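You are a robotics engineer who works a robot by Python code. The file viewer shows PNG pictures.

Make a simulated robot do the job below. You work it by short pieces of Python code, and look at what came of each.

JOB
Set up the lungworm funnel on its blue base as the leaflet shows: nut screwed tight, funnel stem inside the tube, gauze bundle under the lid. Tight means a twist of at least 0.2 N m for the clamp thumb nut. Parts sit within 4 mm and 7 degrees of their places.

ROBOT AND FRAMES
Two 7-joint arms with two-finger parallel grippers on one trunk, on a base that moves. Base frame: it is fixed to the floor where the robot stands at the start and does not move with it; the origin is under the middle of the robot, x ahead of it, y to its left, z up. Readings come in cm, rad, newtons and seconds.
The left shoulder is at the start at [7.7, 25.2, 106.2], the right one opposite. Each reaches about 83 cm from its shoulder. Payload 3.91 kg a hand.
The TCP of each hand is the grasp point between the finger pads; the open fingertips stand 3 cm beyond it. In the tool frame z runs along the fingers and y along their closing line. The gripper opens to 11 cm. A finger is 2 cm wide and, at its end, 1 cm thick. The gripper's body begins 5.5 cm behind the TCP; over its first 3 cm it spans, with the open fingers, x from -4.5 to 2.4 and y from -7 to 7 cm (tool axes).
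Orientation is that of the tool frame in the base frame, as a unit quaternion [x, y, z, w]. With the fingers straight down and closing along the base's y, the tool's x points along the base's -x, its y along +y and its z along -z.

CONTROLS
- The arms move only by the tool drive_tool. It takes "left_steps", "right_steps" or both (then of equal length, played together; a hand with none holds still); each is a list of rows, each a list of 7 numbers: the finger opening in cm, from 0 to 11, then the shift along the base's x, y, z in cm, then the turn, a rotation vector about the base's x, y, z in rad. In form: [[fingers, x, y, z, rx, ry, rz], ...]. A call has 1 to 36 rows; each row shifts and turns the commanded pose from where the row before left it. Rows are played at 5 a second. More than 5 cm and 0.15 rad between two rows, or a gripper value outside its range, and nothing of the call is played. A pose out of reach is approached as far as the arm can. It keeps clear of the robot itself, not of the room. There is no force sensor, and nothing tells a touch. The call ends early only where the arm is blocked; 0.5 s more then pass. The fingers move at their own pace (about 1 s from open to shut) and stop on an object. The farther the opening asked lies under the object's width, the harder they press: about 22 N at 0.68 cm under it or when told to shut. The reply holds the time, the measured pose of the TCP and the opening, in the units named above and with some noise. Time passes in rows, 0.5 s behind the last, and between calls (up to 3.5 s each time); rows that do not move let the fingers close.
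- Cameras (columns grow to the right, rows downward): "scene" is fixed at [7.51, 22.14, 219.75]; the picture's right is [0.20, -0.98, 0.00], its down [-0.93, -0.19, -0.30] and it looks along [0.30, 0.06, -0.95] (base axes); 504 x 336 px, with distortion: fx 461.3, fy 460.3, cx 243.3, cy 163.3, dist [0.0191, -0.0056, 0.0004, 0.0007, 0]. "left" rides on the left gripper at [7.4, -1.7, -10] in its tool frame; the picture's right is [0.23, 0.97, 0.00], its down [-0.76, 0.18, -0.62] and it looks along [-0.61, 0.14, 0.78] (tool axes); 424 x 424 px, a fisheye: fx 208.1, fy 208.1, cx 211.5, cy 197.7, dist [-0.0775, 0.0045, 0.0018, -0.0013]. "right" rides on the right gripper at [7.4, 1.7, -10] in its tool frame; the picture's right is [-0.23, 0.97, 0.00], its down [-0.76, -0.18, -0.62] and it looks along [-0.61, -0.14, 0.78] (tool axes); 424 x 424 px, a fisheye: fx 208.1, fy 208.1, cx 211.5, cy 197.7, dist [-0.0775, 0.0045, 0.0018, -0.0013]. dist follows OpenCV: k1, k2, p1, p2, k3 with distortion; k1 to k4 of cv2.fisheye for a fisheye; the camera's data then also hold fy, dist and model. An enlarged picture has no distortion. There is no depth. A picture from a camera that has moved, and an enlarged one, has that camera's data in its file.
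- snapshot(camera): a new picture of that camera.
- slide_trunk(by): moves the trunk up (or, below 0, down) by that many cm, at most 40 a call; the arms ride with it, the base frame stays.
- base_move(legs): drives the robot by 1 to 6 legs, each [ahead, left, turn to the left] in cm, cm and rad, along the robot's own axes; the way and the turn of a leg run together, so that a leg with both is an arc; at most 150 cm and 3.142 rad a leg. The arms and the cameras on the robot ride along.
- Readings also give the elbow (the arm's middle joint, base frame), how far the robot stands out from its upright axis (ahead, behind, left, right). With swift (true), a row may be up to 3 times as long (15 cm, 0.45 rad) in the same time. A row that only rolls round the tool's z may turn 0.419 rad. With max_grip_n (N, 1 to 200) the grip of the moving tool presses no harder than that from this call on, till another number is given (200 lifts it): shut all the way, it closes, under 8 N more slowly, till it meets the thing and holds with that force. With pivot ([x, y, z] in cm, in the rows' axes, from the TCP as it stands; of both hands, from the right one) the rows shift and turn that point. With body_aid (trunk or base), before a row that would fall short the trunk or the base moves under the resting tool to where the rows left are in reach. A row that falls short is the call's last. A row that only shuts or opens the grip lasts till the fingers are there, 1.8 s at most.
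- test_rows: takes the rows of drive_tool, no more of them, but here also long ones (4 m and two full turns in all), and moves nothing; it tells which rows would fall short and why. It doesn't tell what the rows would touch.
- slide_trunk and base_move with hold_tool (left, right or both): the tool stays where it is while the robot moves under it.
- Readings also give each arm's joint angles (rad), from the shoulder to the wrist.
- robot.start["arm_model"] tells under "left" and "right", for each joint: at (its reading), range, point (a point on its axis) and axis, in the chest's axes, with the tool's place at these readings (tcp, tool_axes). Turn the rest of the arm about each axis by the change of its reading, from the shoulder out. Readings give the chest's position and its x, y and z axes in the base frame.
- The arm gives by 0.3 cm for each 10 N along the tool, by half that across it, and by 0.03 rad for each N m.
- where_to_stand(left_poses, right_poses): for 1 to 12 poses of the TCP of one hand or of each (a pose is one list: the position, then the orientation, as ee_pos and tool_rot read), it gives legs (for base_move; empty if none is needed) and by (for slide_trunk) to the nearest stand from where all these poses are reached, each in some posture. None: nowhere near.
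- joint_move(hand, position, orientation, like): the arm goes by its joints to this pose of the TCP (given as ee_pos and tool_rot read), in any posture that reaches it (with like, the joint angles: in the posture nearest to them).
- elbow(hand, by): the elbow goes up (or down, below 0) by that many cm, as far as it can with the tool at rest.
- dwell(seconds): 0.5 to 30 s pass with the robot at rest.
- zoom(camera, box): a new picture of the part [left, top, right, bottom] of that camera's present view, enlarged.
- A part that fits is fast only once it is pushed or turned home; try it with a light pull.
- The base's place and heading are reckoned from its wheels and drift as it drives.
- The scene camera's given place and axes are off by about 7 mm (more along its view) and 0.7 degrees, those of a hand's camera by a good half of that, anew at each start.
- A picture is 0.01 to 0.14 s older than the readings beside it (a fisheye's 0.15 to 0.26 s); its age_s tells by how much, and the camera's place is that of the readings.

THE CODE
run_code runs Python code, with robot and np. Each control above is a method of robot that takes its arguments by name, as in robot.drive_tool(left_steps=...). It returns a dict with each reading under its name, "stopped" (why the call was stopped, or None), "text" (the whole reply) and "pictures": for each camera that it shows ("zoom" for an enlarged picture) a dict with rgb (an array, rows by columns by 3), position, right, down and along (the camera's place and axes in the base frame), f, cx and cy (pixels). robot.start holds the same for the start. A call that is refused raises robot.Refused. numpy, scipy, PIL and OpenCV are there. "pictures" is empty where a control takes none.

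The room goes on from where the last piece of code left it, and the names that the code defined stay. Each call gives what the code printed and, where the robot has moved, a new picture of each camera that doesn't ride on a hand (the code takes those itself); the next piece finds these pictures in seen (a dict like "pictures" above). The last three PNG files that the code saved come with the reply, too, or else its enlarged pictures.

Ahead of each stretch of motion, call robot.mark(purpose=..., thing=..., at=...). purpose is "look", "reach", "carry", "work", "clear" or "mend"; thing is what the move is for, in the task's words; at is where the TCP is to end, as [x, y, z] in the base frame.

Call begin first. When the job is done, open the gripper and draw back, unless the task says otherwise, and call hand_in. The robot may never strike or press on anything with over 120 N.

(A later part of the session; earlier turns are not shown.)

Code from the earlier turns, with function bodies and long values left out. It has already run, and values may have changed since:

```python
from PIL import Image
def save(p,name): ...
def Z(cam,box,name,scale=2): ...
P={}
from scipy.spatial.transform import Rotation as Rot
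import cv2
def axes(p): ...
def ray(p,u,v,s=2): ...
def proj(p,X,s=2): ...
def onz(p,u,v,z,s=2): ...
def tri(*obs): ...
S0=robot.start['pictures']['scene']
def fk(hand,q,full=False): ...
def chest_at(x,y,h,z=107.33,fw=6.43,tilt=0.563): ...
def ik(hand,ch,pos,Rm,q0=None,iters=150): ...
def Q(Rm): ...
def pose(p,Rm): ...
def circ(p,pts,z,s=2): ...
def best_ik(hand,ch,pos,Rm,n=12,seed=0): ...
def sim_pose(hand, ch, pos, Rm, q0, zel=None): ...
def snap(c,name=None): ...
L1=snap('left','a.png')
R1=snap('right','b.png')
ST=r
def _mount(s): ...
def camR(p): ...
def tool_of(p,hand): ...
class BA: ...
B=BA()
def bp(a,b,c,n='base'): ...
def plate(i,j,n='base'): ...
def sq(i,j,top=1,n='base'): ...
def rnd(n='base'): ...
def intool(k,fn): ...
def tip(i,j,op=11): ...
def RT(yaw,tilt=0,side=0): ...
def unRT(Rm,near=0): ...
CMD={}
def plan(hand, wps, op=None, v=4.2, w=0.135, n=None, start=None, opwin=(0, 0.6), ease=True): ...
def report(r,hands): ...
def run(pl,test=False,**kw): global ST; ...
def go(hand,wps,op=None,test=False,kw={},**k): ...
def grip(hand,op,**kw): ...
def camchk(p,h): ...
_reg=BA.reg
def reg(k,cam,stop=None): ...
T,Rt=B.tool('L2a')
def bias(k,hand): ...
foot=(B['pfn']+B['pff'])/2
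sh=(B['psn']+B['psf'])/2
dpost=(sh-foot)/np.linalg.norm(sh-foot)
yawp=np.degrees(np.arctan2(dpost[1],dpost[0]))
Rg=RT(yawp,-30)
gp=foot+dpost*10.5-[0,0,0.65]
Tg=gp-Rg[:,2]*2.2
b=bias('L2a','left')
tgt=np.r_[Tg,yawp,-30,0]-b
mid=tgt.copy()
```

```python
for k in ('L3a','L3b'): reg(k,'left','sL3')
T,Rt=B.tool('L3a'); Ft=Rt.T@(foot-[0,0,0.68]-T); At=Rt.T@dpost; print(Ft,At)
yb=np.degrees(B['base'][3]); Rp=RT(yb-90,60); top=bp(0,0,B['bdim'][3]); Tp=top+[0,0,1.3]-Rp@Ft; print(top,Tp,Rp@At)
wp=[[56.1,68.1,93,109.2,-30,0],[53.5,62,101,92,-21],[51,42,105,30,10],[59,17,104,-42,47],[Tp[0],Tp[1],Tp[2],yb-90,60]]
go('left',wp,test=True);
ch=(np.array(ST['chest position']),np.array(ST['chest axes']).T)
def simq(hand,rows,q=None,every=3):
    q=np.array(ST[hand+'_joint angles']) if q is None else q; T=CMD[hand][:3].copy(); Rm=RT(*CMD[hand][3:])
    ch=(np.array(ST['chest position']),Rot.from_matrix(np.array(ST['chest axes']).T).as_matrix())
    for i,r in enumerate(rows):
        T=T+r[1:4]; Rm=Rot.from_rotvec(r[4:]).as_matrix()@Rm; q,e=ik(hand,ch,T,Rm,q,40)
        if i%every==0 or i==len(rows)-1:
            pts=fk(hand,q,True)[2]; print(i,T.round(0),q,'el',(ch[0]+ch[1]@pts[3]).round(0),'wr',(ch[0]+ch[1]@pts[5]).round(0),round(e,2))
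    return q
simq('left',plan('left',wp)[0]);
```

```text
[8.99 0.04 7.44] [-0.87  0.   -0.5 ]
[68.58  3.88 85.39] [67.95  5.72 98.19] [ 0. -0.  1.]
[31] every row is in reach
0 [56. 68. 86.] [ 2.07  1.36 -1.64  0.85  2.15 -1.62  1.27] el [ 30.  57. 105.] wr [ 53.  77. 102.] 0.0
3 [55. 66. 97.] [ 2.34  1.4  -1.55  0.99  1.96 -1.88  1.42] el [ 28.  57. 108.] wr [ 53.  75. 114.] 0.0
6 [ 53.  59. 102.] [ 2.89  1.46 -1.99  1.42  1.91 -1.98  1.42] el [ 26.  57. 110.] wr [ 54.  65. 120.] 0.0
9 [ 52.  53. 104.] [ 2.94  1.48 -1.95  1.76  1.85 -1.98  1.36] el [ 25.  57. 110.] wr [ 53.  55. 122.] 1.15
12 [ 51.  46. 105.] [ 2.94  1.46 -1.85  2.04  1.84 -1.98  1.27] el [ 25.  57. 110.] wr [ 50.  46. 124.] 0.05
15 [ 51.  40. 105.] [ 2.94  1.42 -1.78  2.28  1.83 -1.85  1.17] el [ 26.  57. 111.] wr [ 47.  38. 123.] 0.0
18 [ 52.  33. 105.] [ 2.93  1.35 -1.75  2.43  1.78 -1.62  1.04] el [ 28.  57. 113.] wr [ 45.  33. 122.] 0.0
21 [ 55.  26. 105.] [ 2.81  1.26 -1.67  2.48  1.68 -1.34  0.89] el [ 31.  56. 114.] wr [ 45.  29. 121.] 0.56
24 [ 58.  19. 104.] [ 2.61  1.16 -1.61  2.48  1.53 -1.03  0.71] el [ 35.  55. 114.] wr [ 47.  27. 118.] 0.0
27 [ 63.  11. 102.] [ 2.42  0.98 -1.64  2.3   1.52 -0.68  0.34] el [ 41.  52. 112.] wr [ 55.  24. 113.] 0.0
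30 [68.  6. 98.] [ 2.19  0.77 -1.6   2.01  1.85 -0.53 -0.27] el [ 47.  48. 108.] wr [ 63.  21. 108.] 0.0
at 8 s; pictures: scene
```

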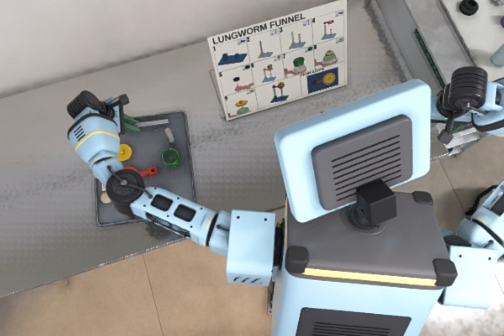

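```python
wp=[[56.1,68.1,91,109.2,-30,0],[56.3,61,98.5,92,-17],[59,42,100.5,30,12],[63.5,19,101,-42,47],[Tp[0],Tp[1],Tp[2],yb-90,60]]
r=go('left',wp,test=True); simq('left',plan('left',wp)[0],every=4)
if 'every row is in reach' in r['text']:
    robot.mark(purpose='carry',thing='post',at=[float(Tp[0]),float(Tp[1]),float(Tp[2]-5.5)])
    go('left',wp)
    L4=snap('left','a.png'); R4=snap('right','b.png'); camchk(L4,'left'); camchk(R4,'right')
```

```text
[30] every row is in reach
0 [56. 68. 86.] [ 2.07  1.36 -1.64  0.85  2.15 -1.62  1.27] el [ 30.  57. 105.] wr [ 53.  77. 102.] 0.0
4 [56. 62. 98.] [ 2.38  1.41 -1.55  1.24  1.86 -1.88  1.48] el [ 28.  57. 108.] wr [ 56.  68. 116.] 0.0
8 [ 57.  53. 100.] [ 2.42  1.39 -1.53  1.67  1.74 -1.9   1.4 ] el [ 29.  57. 109.] wr [ 58.  55. 119.] 0.0
12 [ 58.  45. 100.] [ 2.43  1.33 -1.51  1.97  1.65 -1.83  1.23] el [ 30.  57. 110.] wr [ 57.  43. 119.] 0.0
16 [ 60.  37. 101.] [ 2.43  1.27 -1.48  2.21  1.55 -1.64  1.04] el [ 32.  56. 110.] wr [ 53.  35. 118.] 0.0
20 [ 61.  28. 101.] [ 2.38  1.23 -1.45  2.35  1.46 -1.33  0.8 ] el [ 34.  56. 110.] wr [ 51.  31. 117.] 0.0
24 [ 64.  19. 101.] [ 2.26  1.11 -1.44  2.32  1.45 -0.95  0.46] el [ 38.  54. 109.] wr [ 53.  28. 114.] 0.0
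28 [67.  7. 99.] [ 2.08  0.81 -1.44  2.05  1.69 -0.65 -0.13] el [ 46.  49. 105.] wr [ 62.  22. 108.] 0.0
29 [68.  6. 98.] [ 2.05  0.77 -1.42  2.01  1.75 -0.64 -0.22] el [ 47.  48. 104.] wr [ 63.  21. 108.] 0.0
left cmd [ 67.95   5.72  98.19 -72.25  60.     0.  ] meas-cmd [-0.04  0.04 -0.01 -0.05 -0.1  -0.25] open 0.0 
  q [2.077, 0.773, -1.449, 2.007, 1.772, -0.632, -0.232] elbow [47.14, 47.87, 105.35]
t 14.7 stopped None chest [24.53, -1.16, 107.22]
cam-derived - cmd [-0.11 -0.03  0.09  0.21 -0.16 -0.41]
cam-derived - cmd [-0.02  0.    0.02  0.01  0.01 -0.01]
at 15 s; pictures: scene, a.png, b.png
```

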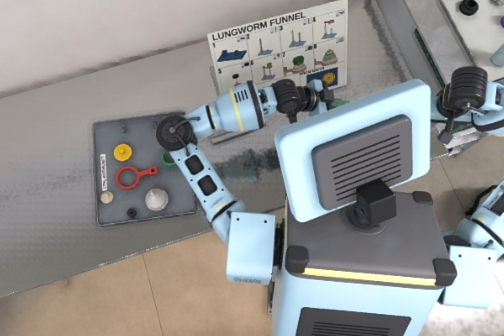

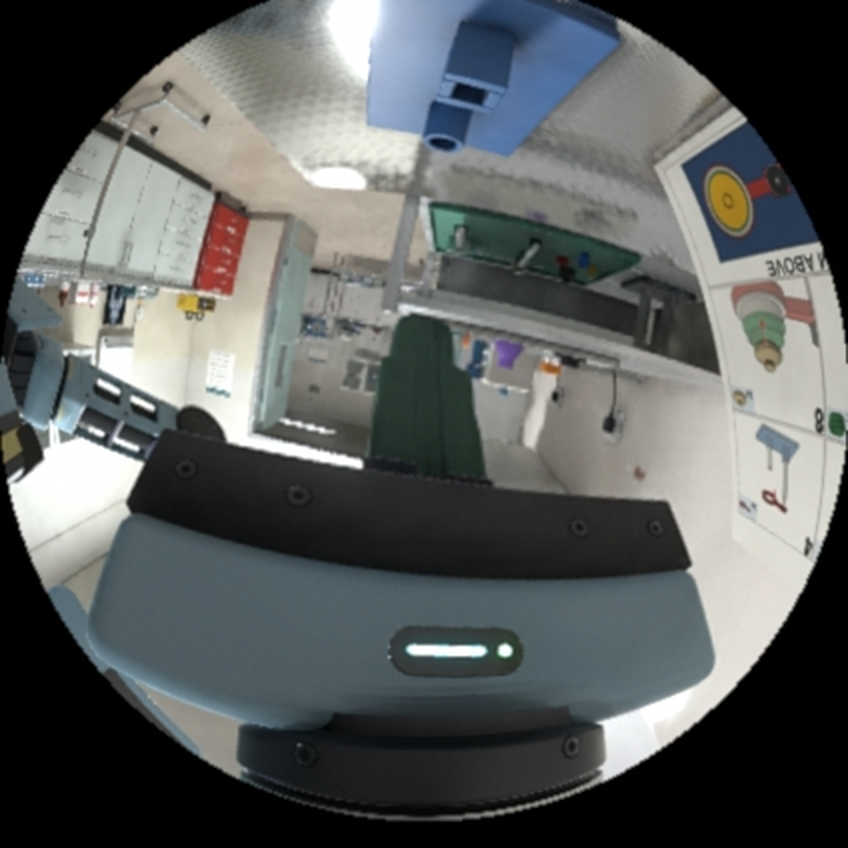

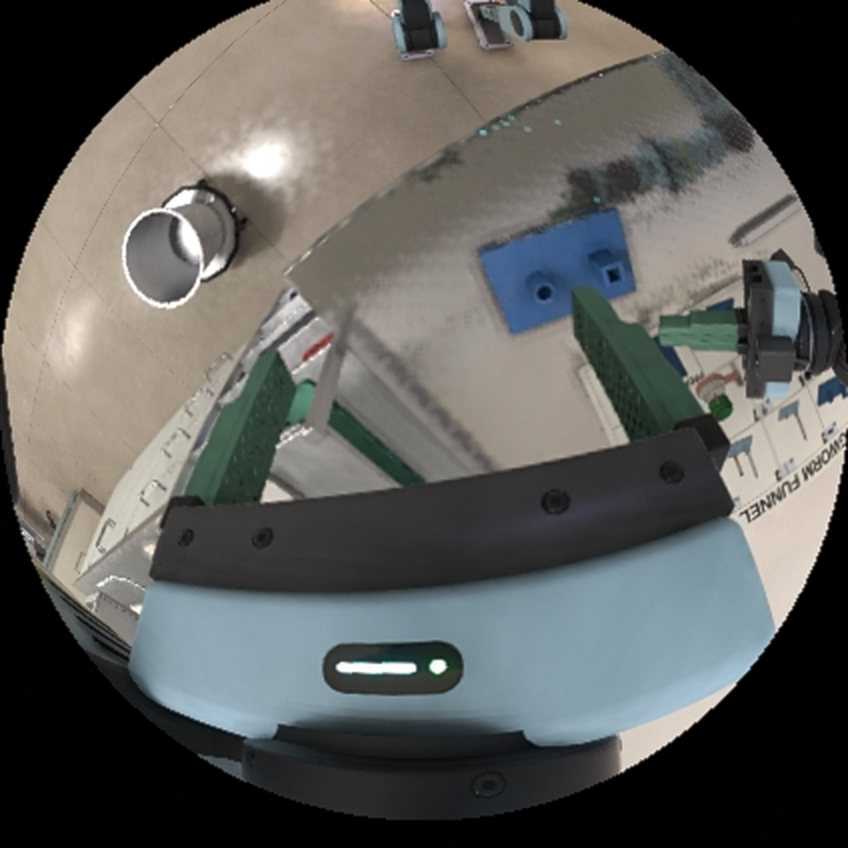

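```python
P['Sx']=Z('scene',[190,0,360,160],'a.png')
P['Sy']=Z('scene',[200,105,280,160],'b.png')
P['Rx']=Z('right',[355,85,410,135],'c.png')
```

```text
at 15 s; pictures: a.png, b.png, c.png
```

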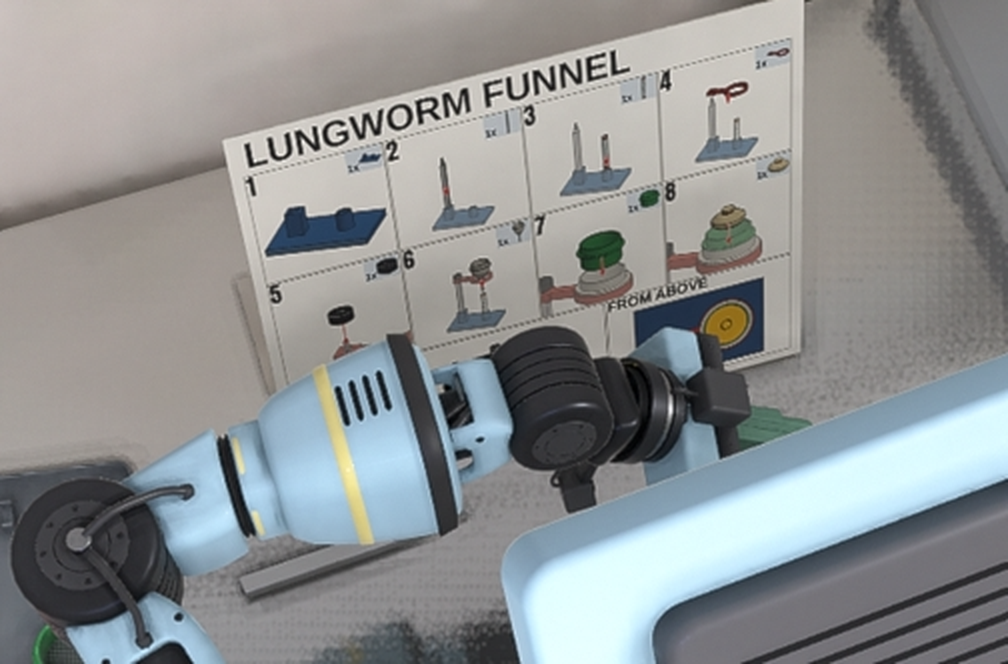

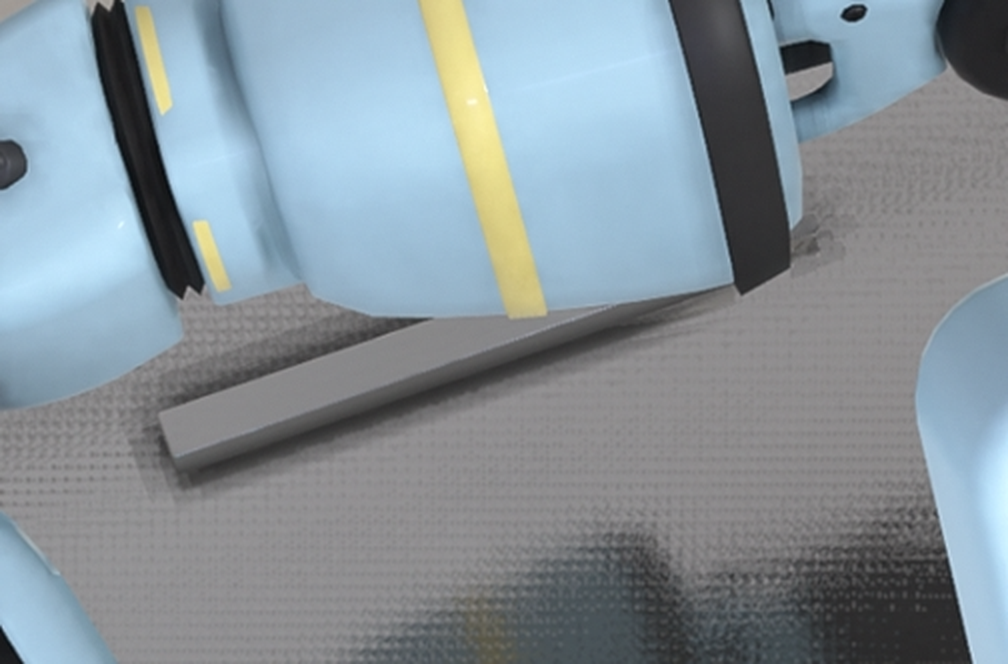

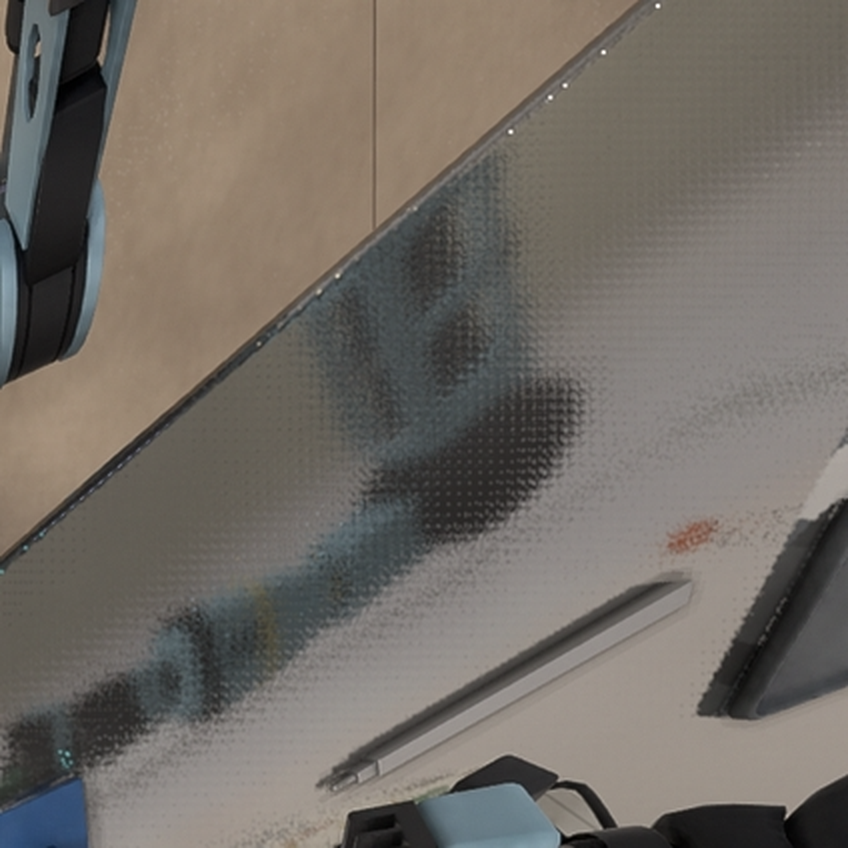

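```python
reg('Sx','scene'); reg('Sy','scene'); reg('Rx','right','sR4')
P['L4']=L4; P['R4']=R4; P['R1full']=R1; P['L1full']=L1
reg('L4','left','sL4'); reg('R4','right','sR4'); reg('R1full','right','sR1'); reg('L1full','left','sL1')
V=B.view
print('8',tri((V('L4'),818,422),(V('Sx'),671,192)))
print('4',tri((V('L4'),806,548),(V('Sx'),668,82)))
print('BR',tri((V('L4'),657,160),(V('Sx'),802,354)))
print('top right',tri((V('L4'),735,535),(V('R4'),737,513)))
P['S0']=S0; reg('S0','scene')
print('old L of title',tri((V('R1full'),790,503),(V('S0'),2*281,2*19)))
print('old BL',onz(V('S0'),228,120,80,1),onz(V('R1full'),780,243,80))
print('post foot',tri((V('Sy'),175,458),(V('Rx'),689,589)),tri((V('Sy'),159,413),(V('Rx'),690,603)))
print('post sh',onz(V('Rx'),378,762,81.3),onz(V('Rx'),380,775,81.3), 'tip',onz(V('Rx'),330,786,80.6))
p=V('L3a'); T,Rt=B.tool('L3a')
def inplane(p,T,Rt,uv,ax,val):
    o,d=ray(p,*uv); o=Rt.T@(o-T); d=Rt.T@d; return o+d*(val-o[ax])/d[ax]
print('tips',inplane(p,T,Rt,(312,240),2,3.0),inplane(p,T,Rt,(510,282),2,3.0))
print('post top edges',[Rt.T@(onz(p,*uv,82.25)-T) for uv in ((352,240),(520,240),(292,650),(440,650))])
P['L4a']=Z('left',[175,145,255,240],'a.png'); P['L4b']=Z('left',[205,5,265,80],'b.png')
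for k in ('L4a','L4b'): reg(k,'left','sL4')
P['Sz']=Z('scene',[85,105,205,230],'c.png')
```

```text
8 (array([87.21, 15.04, 95.58]), array([0.38, 0.38]))
4 (array([ 91.17,  16.89, 103.11]), array([0.39, 0.39]))
BR (array([84.29,  2.  , 79.97]), array([0.2, 0.2]))
top right (array([ 84.89,  13.04, 104.89]), array([2.6, 2.6]))
old L of title (array([ 87.05,  26.72, 107.27]), array([0.28, 0.28]))
old BL [64.69 38.59 80.  ] [64.13 38.45 80.  ]
post foot (array([55.75, 41.71, 81.27]), array([0.27, 0.27])) (array([56.67, 42.32, 81.43]), array([0.08, 0.08]))
post sh [63.86 28.04 81.3 ] [64.83 28.72 81.3 ] tip [65.37 25.98 80.6 ]
tips [ 0.94 -0.9   3.  ] [0.93 0.98 3.  ]
post top edges [array([ 1.39, -0.61,  2.28]), array([1.64, 0.84, 2.43]), array([-1.77, -0.45,  0.46]), array([-1.58,  0.87,  0.57])]
at 15 s; pictures: a.png, b.png, c.png
```

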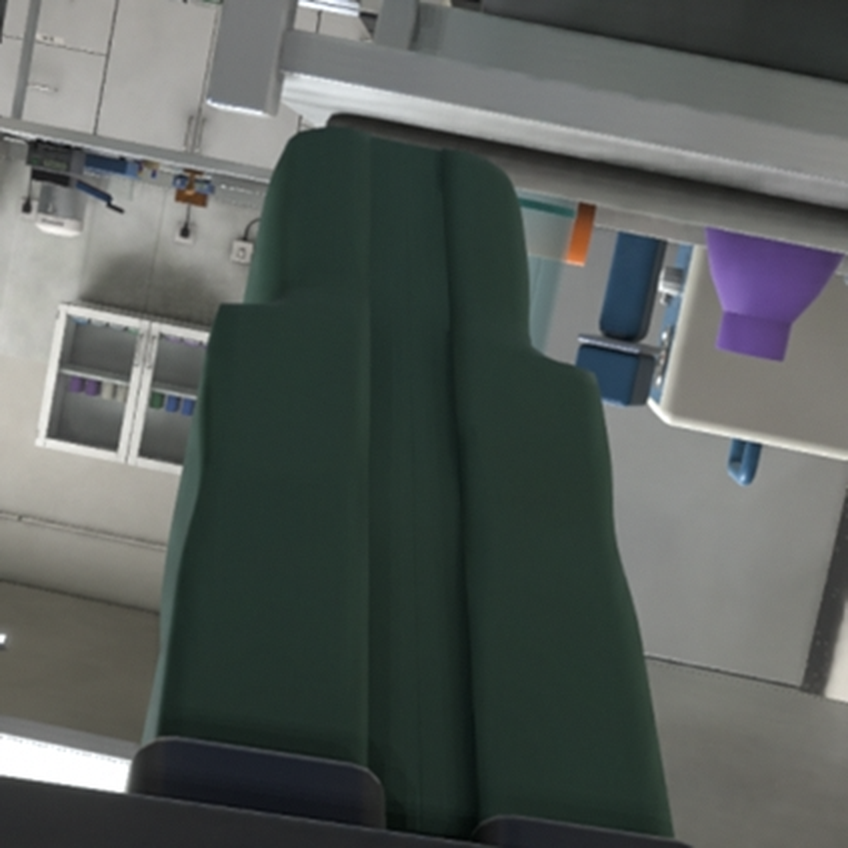

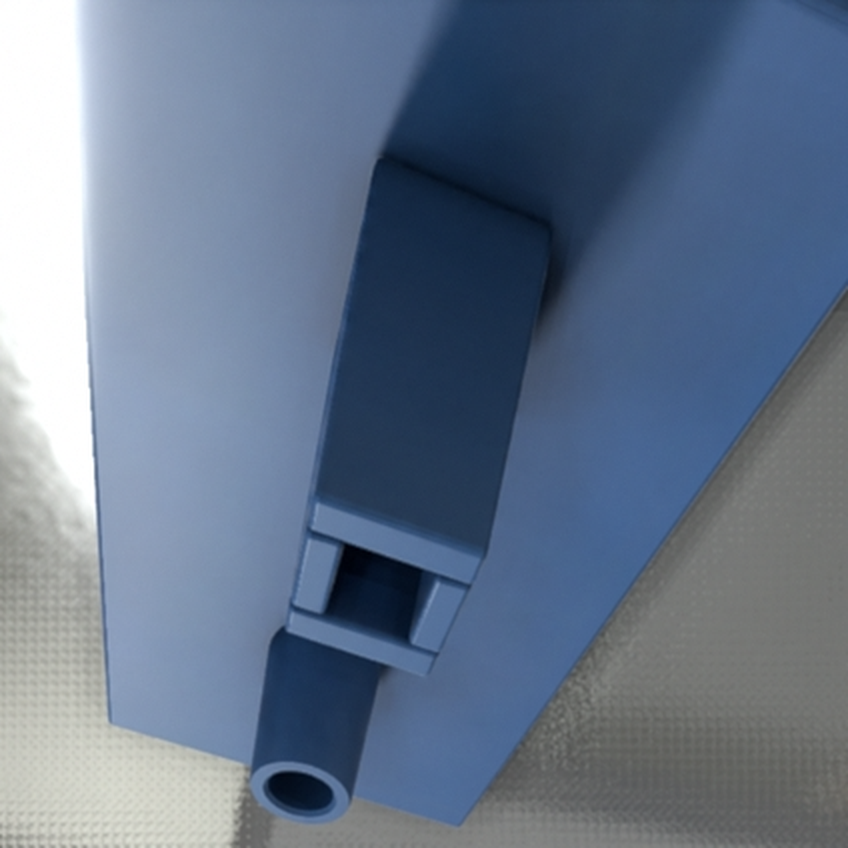

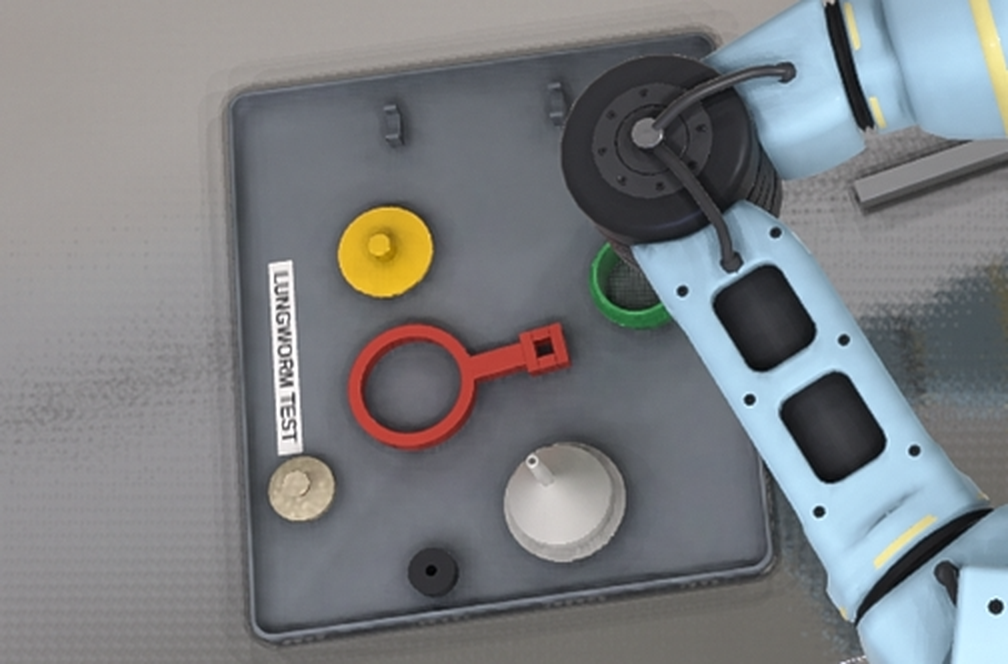

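```python
for (i,j),uv in {(-1,1):(314,500),(1,1):(485,552),(-1,-1):(286,630),(1,-1):(428,675)}.items(): B.pt('L4b',sq(i,j),uv,2.5,tag=f'sq{i}{j}')
B.pt('L4b',sq(-1,1,0),(379,155),3,tag='sqb');B.pt('L4b',sq(1,1,0),(553,226),3,tag='sqb');B.pt('L4b',rnd(),(300,792),2,tag='rnd')
B.pt('L4b',plate(-1,-1),(109,721),2,tag='pl');B.pt('L4b',plate(1,-1),(460,825),2,tag='pl')
B.add('post2',[56.2,42,81.35,np.radians(-59.4)],[2,2,1,.2])
def pp(s,w,h,n='post2'): return lambda:bp(s,w,h,n)
B.pt('Sy',pp(0,-.68,0),(175,458),2);B.pt('Sy',pp(0,.68,0),(159,413),2);B.pt('Rx',pp(0,-.68,0),(689,589),3);B.pt('Rx',pp(0,.68,0),(690,603),3)
B.li('Sy',lambda:(bp(0,-.68,0,'post2'),bp(16,-.68,0,'post2')),[(400,381),(600,308)],2);B.li('Sy',lambda:(bp(0,.68,0,'post2'),bp(16,.68,0,'post2')),[(425,320)],2)
B.pt('Rx',pp(16,-.68,0),(378,762),3)
B.solve(); B.show('left','right','sL1','sL2','sL4','base','bdim','post2','lab1')
yw=np.degrees(B['post2'][3]); Rg=RT(yw,-15); tipc=bp(8.35,0,-1.4+0.15+0.24,'post2'); Tg=tipc-Rg[:,2]*3.0; pre=Tg-Rg[:,2]*5; print(Tg,pre)
wp=[[64,20,98,-66,28],[pre[0],pre[1]+0,pre[2],yw,-15]]
go('left',wp,3.4,test=True); simq('left',plan('left',wp+[list(Tg)+[yw,-15]])[0]);
```

```text
rms 0.64 231
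left [ 0.1025 -0.1279 -0.5793  0.0038  0.002   0.0075] +- [0.038 0.061 0.059 0.002 0.002 0.001]
right [-0.0861 -0.1352 -0.2598  0.0004 -0.0025  0.0059] +- [0.06  0.07  0.094 0.002 0.003 0.002]
sL1 [-0.008   0.0015 -0.0483 -0.001   0.0005 -0.0008] +- [0.042 0.044 0.038 0.001 0.001 0.001]
sL2 [-0.0018 -0.0032  0.0559 -0.0005  0.0003 -0.001 ] +- [0.048 0.049 0.044 0.001 0.001 0.001]
sL4 [ 0.0155  0.0514  0.0041 -0.0005 -0.0007  0.002 ] +- [0.044 0.047 0.047 0.001 0.001 0.001]
base [68.3589  3.782  81.3369  0.3048] +- [0.051 0.057 0.093 0.002]
bdim [  5.4296   3.9874 -12.9017   4.2099   2.9754   1.2749  -8.0047] +- [0.015 0.019 0.035 0.028 0.035 0.007 0.027]
post2 [56.0154 41.9723 81.4042 -1.0254] +- [0.095 0.073 0.245 0.005]
lab1 [45.6456 74.7722 80.4485] +- [0.074 0.12  0.142]
[60.75 34.17 83.29] [61.42 33.06 88.12]
[12] every row is in reach
0 [67.  8. 98.] [ 2.11  0.82 -1.46  2.03  1.77 -0.7  -0.21] el [ 46.  49. 106.] wr [ 62.  23. 109.] 0.0
3 [65. 18. 98.] [ 2.29  0.97 -1.51  2.08  1.84 -1.1  -0.17] el [ 42.  52. 110.] wr [ 60.  27. 114.] 0.0
6 [63. 25. 97.] [ 2.4   0.96 -1.61  2.02  1.81 -1.47 -0.14] el [ 42.  52. 112.] wr [ 61.  28. 115.] 0.0
9 [62. 31. 91.] [ 2.39  0.91 -1.77  1.96  1.7  -1.71 -0.11] el [ 43.  51. 111.] wr [ 64.  28. 110.] 0.0
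12 [61. 34. 83.] [ 2.27  0.96 -1.88  1.97  1.53 -1.62 -0.12] el [ 42.  52. 108.] wr [ 63.  30. 102.] 0.0
at 15 s; pictures: scene
```

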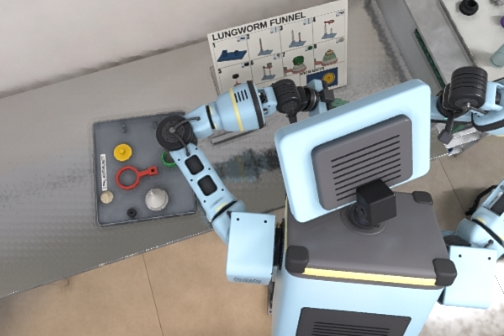

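```python
B.show('fin')
robot.mark(purpose='mend',thing='post',at=[float(a) for a in Tg])
go('left',wp,3.4)
L5=snap('left','a.png'); camchk(L5,'left')
P['L5a']=Z('left',[170,130,260,240],'b.png'); P['L5b']=Z('left',[195,35,265,115],'c.png')
for k in ('L5a','L5b'): reg(k,'left','sL5')
```

```text
fin [0.93   5.62   2.9929 0.039 ] +- [0.024 0.029 0.047 0.043]
left cmd [ 61.42  33.06  88.12 -58.75 -15.     0.  ] meas-cmd [-0.15  0.12  0.03 -0.03  0.07  0.29] open 3.4 
  q [2.318, 0.935, -1.794, 1.969, 1.611, -1.719, -0.113] elbow [42.8, 51.58, 109.53]
t 17.6 stopped None chest [24.44, -1.24, 107.29]
cam-derived - cmd [-0.24  0.02  0.02 -0.06 -0.05  0.28]
at 18 s; pictures: scene, a.png, b.png, c.png
```

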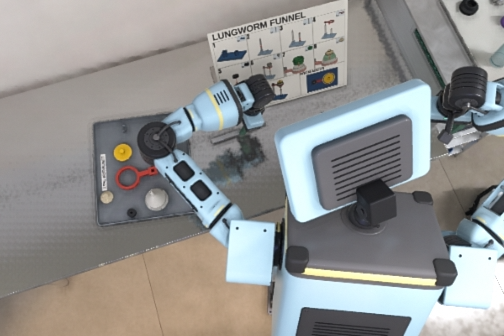

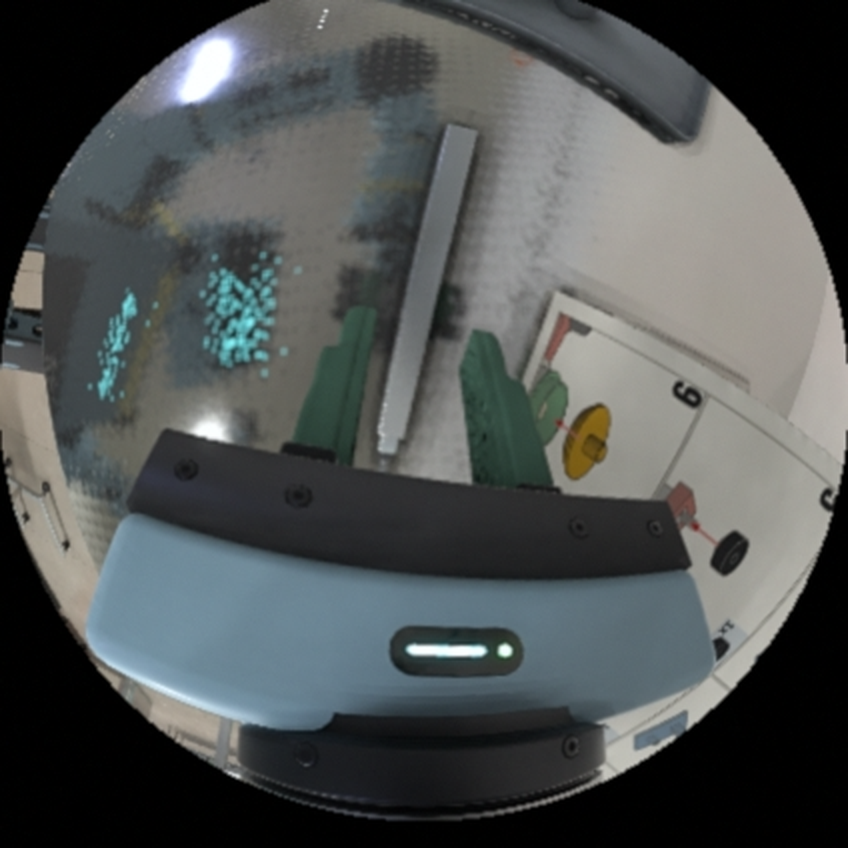

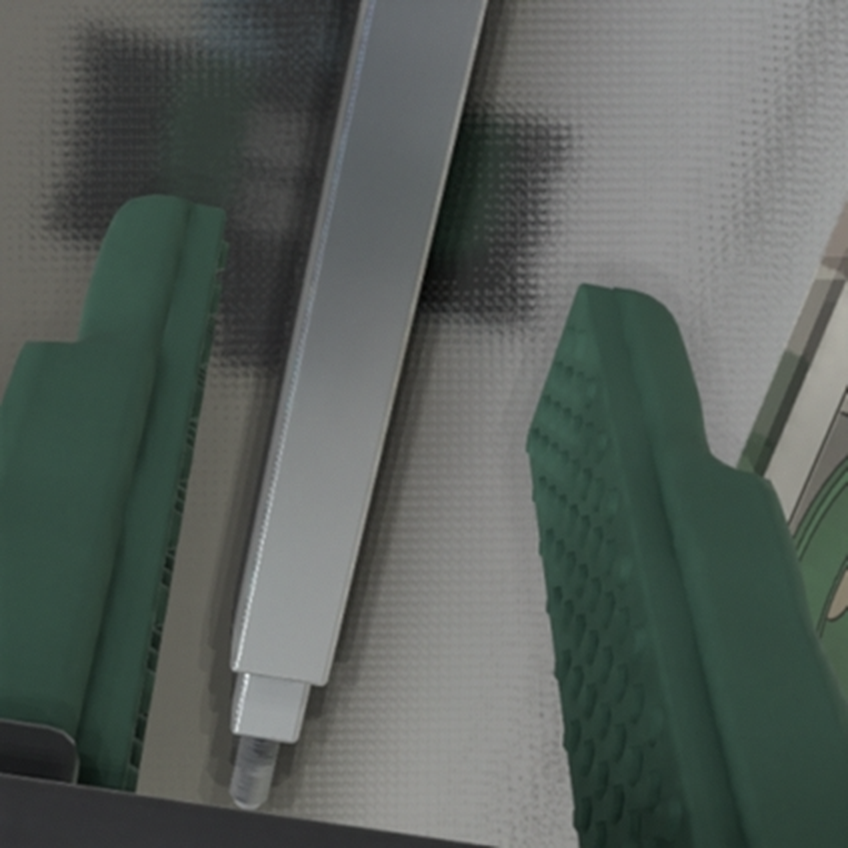

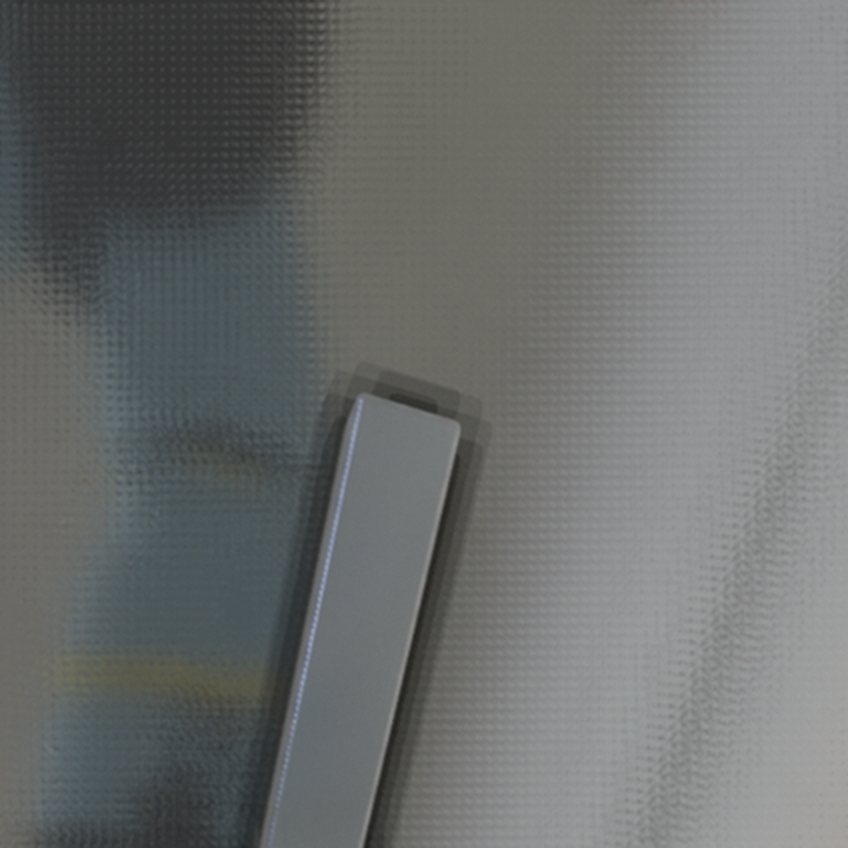

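```python
B.add('pdim',[16.0,0.68],[.1,.03])
def pq(s,w,n='post2'): return lambda:bp(s*B['pdim'][0],w*B['pdim'][1],0,n)
B.pt('L5b',pq(0,-1),(362,391),2);B.pt('L5b',pq(0,1),(462,423),2);B.pt('L5a',pq(1,-1),(235,670),2);B.pt('L5a',pq(1,1),(327,686),2)
B.add('dummy',0,1)
B.solve(); B.show('left','sL5','post2','pdim','base')
print('old post len',np.linalg.norm((B['pfn']+B['pff']-B['psn']-B['psf'])/2),'z',B['pfn'][2],B['psn'][2])
T,Rt=B.tool('L5a'); print(T,[Rt.T@(f()-T) for f in (pq(0,0),pq(1,0))])
```

```text
rms 0.64 239
left [ 0.0922 -0.078  -0.5993  0.0039  0.0027  0.0071] +- [0.036 0.055 0.057 0.002 0.002 0.001]
sL5 [ 0.0259 -0.0379  0.0022 -0.0004 -0.0003  0.0005] +- [0.041 0.042 0.048 0.001 0.001 0.001]
post2 [56.0097 42.053  81.4451 -1.0316] +- [0.044 0.049 0.106 0.002]
pdim [15.9322  0.6691] +- [0.081 0.013]
base [68.3542  3.814  81.3735  0.3052] +- [0.049 0.051 0.084 0.001]
old post len 15.947653196884264 z 82.57226485855136 82.56950634137793
[61.2  33.05 88.15] [array([8.3 , 0.18, 9.17]), array([-7.09,  0.11,  5.04])]
at 18 s; pictures: none, as the robot has not moved
```

```python
yw=np.degrees(B['post2'][3]); Rg=RT(yw,-15); tipc=bp(8.3,0,-1.4+0.10+0.24,'post2'); Tg=tipc-Rg[:,2]*3.0
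b=bias('L5a','left'); tgt=np.r_[Tg,yw,-15,0]-b*[1,1,1,1,1,0.7]; print(b,tgt)
go('left',[tgt],v=2.2)
rows=[[0,0,0,0,0,0,0]]*3
run({'left':(rows,CMD['left'].copy(),0)})
P['L6a']=Z('left',[170,130,260,240],'a.png'); camchk(P['L6a'],'left'); P['L6b']=Z('left',[195,15,275,95],'x.png')
up=CMD['left'].copy(); up[2]+=1.5
go('left',[up],n=2)
P['L7a']=Z('left',[170,130,260,240],'b.png'); P['L7b']=Z('left',[195,15,275,95],'x.png')
a=np.hstack([P['L6b']['rgb'],P['L7b']['rgb']]); Image.fromarray(a.astype(np.uint8)).resize((1696,848),Image.LANCZOS).save('c.png')
import os; os.remove('x.png')
```

```text
[-0.22 -0.01  0.02 -0.03 -0.02  0.28] [ 60.89  34.28  83.26 -59.08 -14.98  -0.19]
left cmd [ 60.89  34.28  83.26 -59.08 -14.98  -0.19] meas-cmd [-0.14 -0.13 -0.05  0.16 -0.14 -0.16] open 3.4 
  q [2.258, 0.955, -1.866, 1.967, 1.534, -1.627, -0.127] elbow [42.22, 51.75, 107.74]
t 18.8 stopped None chest [24.49, -1.2, 107.15]
left cmd [ 60.89  34.28  83.26 -59.08 -14.98  -0.19] meas-cmd [-0.14 -0.13 -0.05  0.16 -0.14 -0.16] open 1.36 
  q [2.258, 0.955, -1.866, 1.967, 1.532, -1.627, -0.127] elbow [42.22, 51.75, 107.74]
t 19.9 stopped None chest [24.49, -1.19, 107.15]
cam-derived - cmd [-0.01 -0.09 -0.15  0.13 -0.2  -0.05]
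left cmd [ 60.89  34.28  84.76 -59.08 -14.98  -0.19] meas-cmd [-0.25 -0.06 -0.1   0.07 -0.09 -0.01] open 1.36 
  q [2.281, 0.96, -1.847, 1.972, 1.557, -1.656, -0.131] elbow [41.85, 51.94, 108.32]
t 20.6 stopped None chest [24.48, -1.2, 107.15]
at 21 s; pictures: scene, a.png, b.png, c.png
```

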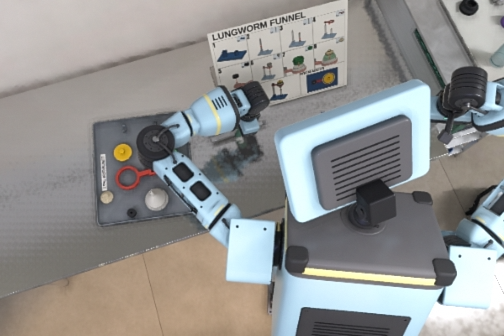

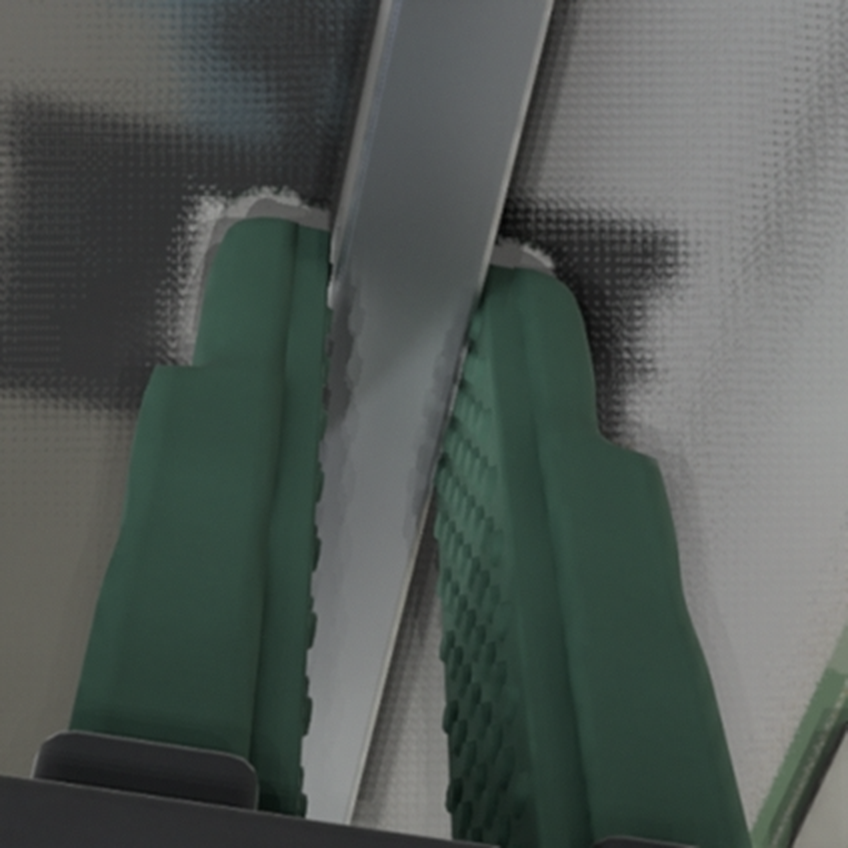

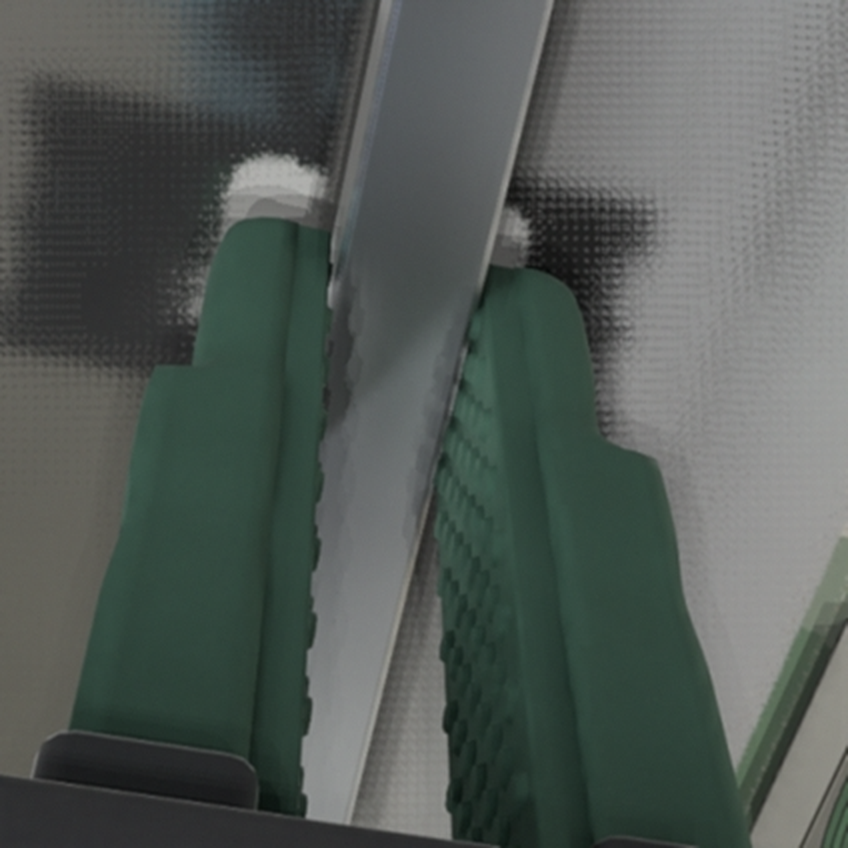

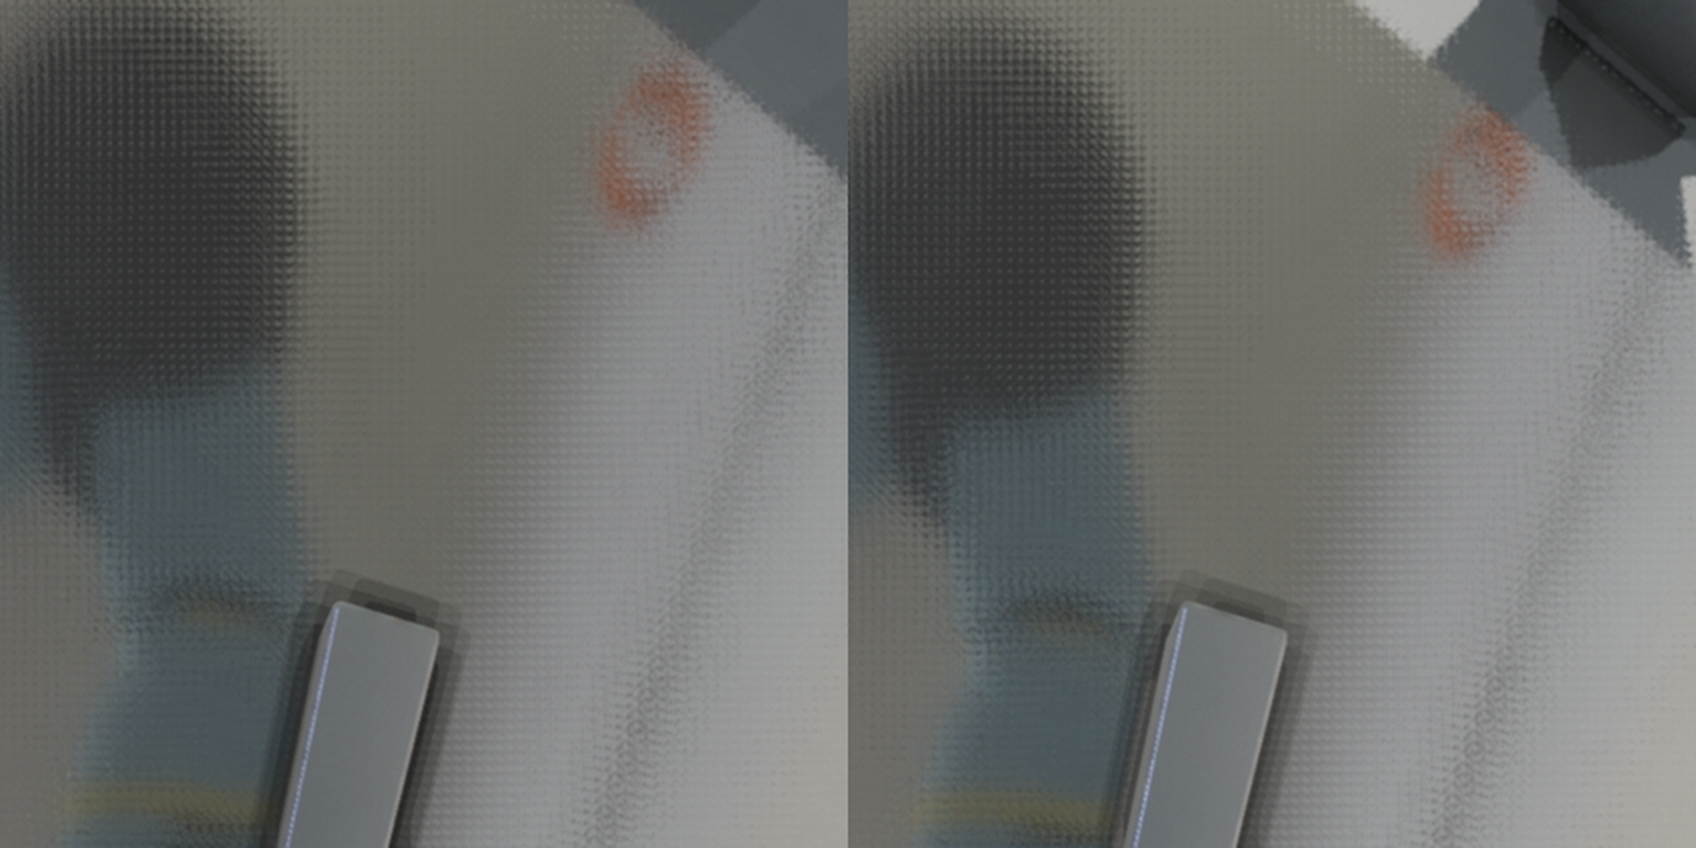

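```python
r=robot.dwell(seconds=2.0); ST=r; report(r,['left'])
def Zq(cam,box): return robot.zoom(camera=cam,box=box)['pictures']['zoom']
P['L8b']=Zq('left',[195,15,275,95]); camchk(P['L7b'],'left'); camchk(P['L8b'],'left')
def shift(a,b,box):
    l,t,r_,bt=[int(x/2) for x in box]
    A=cv2.cvtColor(a['rgb'].astype(np.uint8),cv2.COLOR_RGB2GRAY).astype(np.float32)[t:bt,l:r_]; Bm=cv2.cvtColor(b['rgb'].astype(np.uint8),cv2.COLOR_RGB2GRAY).astype(np.float32)[t:bt,l:r_]
    W=np.eye(2,3,dtype=np.float32); cc,W=cv2.findTransformECC(A,Bm,W,cv2.MOTION_TRANSLATION,(3,100,1e-6),None,3); return W[:,2]*2,round(cc,3)
print(shift(P['L6b'],P['L7b'],(310,585,460,700)),shift(P['L7b'],P['L8b'],(310,585,460,700)))
```

```text
left cmd [ 60.89  34.28  84.76 -59.08 -14.98  -0.19] meas-cmd [-0.23 -0.05 -0.1   0.16 -0.14 -0.16] open 1.36 
  q [2.281, 0.96, -1.847, 1.972, 1.557, -1.656, -0.131] elbow [41.85, 51.94, 108.32]
t 22.6 stopped None chest [24.49, -1.19, 107.15]
cam-derived - cmd [-0.05 -0.11 -0.12  0.13 -0.08 -0.19]
cam-derived - cmd [-0.03 -0.1  -0.13  0.16 -0.1  -0.16]
(array([-0.13, -0.03], dtype=float32), 0.988) (array([-0.22,  0.09], dtype=float32), 0.992)
at 23 s; pictures: scene, 093_zoom.png
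```

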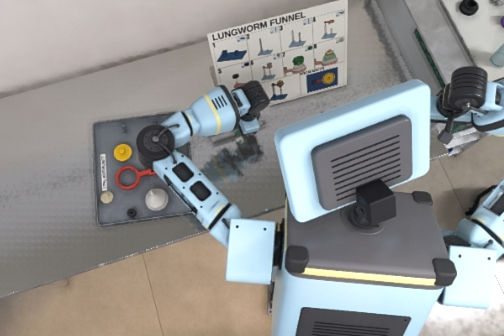

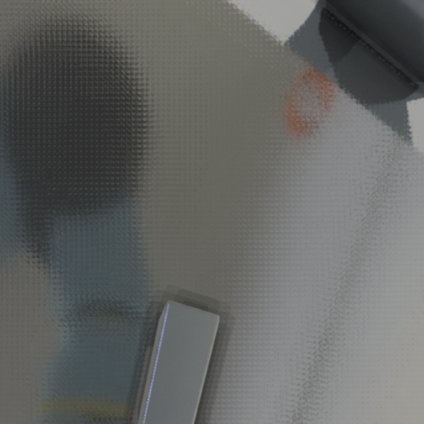

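```python
reg('L6a','left','sL6'); reg('L6b','left','sL6')
T,Rt=B.tool('L6b'); Ft=Rt.T@(bp(0,0,-0.69,'post2')-T); At=Rt.T@(bp(1,0,0,'post2')-bp(0,0,0,'post2')); print(Ft,At)
yb=np.degrees(B['base'][3]); Rp=RT(yb-90,75); top=bp(0,0,B['bdim'][3]); Tp=top+[0,0,1.2]-Rp@Ft; print(top,Tp,Rp@At)
robot.mark(purpose='carry',thing='post',at=[float(Tp[0]),float(Tp[1]),float(Tp[2]-5.4)])
wp=[[61.5,31,88.5,-61,0],[63.3,22,92.5,-66,35]]
for a in wp: print('foot',np.array(a[:3])+RT(a[3],a[4])@Ft)
go('left',wp,v=3.0,w=0.11)
P['L9b']=Z('left',[195,15,275,95],'a.png'); print(shift(P['L7b'],P['L9b'],(335,610,430,700)))
```

```text
[ 8.31 -0.09  4.69] [-0.97 -0.   -0.26]
[68.35  3.81 85.59] [67.73  6.11 96.03] [-0.  0.  1.]
foot [57.39 38.22 83.81]
foot [61.54 25.72 83.89]
left cmd [ 63.3  22.   92.5 -66.   35.    0. ] meas-cmd [-0.09 -0.01 -0.1   0.01 -0.35  0.03] open 1.36 
  q [2.189, 1.119, -1.59, 2.135, 1.773, -1.0, -0.288] elbow [37.68, 54.29, 107.52]
t 25.2 stopped None chest [24.4, -1.14, 107.46]
(array([ 0.13, -0.39], dtype=float32), 0.9)
at 25 s; pictures: scene, a.png
```

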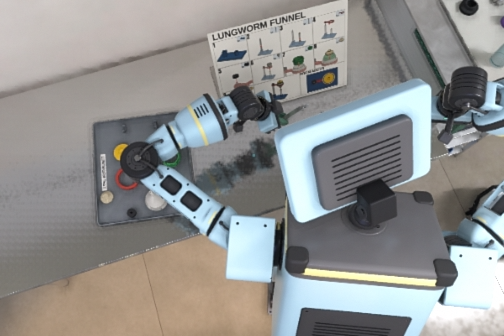

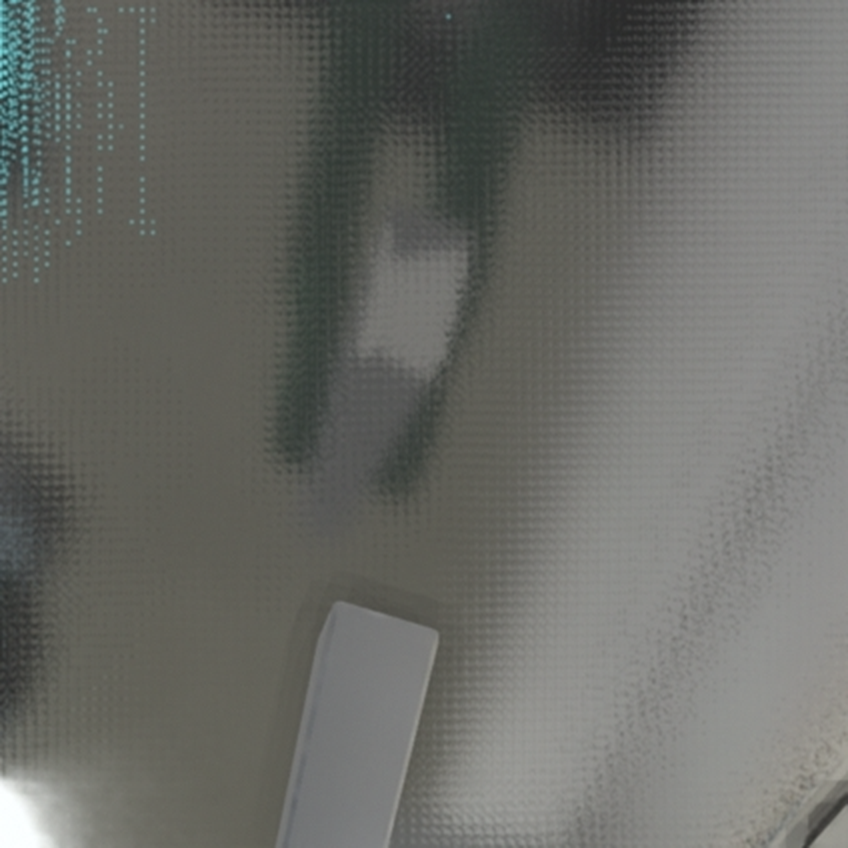

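```python
Tp=top+[0,0,0.7]-Rp@Ft+[0.1,0.03,0.05]
wp=[[66,12,96.3,-71,65],[Tp[0],Tp[1],Tp[2],yb-90,75]]
for a in wp: print('foot',np.array(a[:3])+RT(a[3],a[4])@Ft)
r=go('left',wp,v=3.0,w=0.11,test=True)
go('left',wp,v=3.0,w=0.11)
def boxat(p,X,half):
    u,v=proj(p,X,1)[0]; return [int(round(u-half)),int(round(v-half)),int(round(u+half)),int(round(v+half))]
def look(cam,X,half,key,stop,name):
    s=snap(cam); P['_t']=s; reg('_t',cam,None); bx=boxat(B.view('_t'),X,half); bx=[max(0,bx[0]),max(0,bx[1]),min(424,bx[2]),min(424,bx[3])]
    P[key]=Z(cam,bx,name); reg(key,cam,stop); P[key]['box']=bx; return bx
print(look('left',top+[0,0,0.5],27,'L10','sL10','a.png'),look('right',top+[0,0,2],24,'R10','sR10','b.png'))
camchk(P['L10'],'left');camchk(P['R10'],'right')
R10=snap('right','c.png')
```

```text
foot [66.15 11.27 86.79]
foot [68.45  3.84 86.34]
[9] every row is in reach
left cmd [ 67.83   6.14  95.58 -72.51  75.     0.  ] meas-cmd [-0.13  0.06 -0.03  0.09  0.   -0.05] open 1.36 
  q [1.878, 0.836, -1.433, 2.021, 1.984, -0.347, -0.616] elbow [44.77, 49.32, 100.48]
t 27.5 stopped None chest [24.47, -1.14, 107.18]
[208, 33, 262, 87] [286, 117, 334, 165]
cam-derived - cmd [-0.07  0.03 -0.    0.19 -0.03 -0.13]
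cam-derived - cmd [-0.   -0.01 -0.    0.   -0.   -0.  ]
at 27 s; pictures: scene, a.png, b.png, c.png
```

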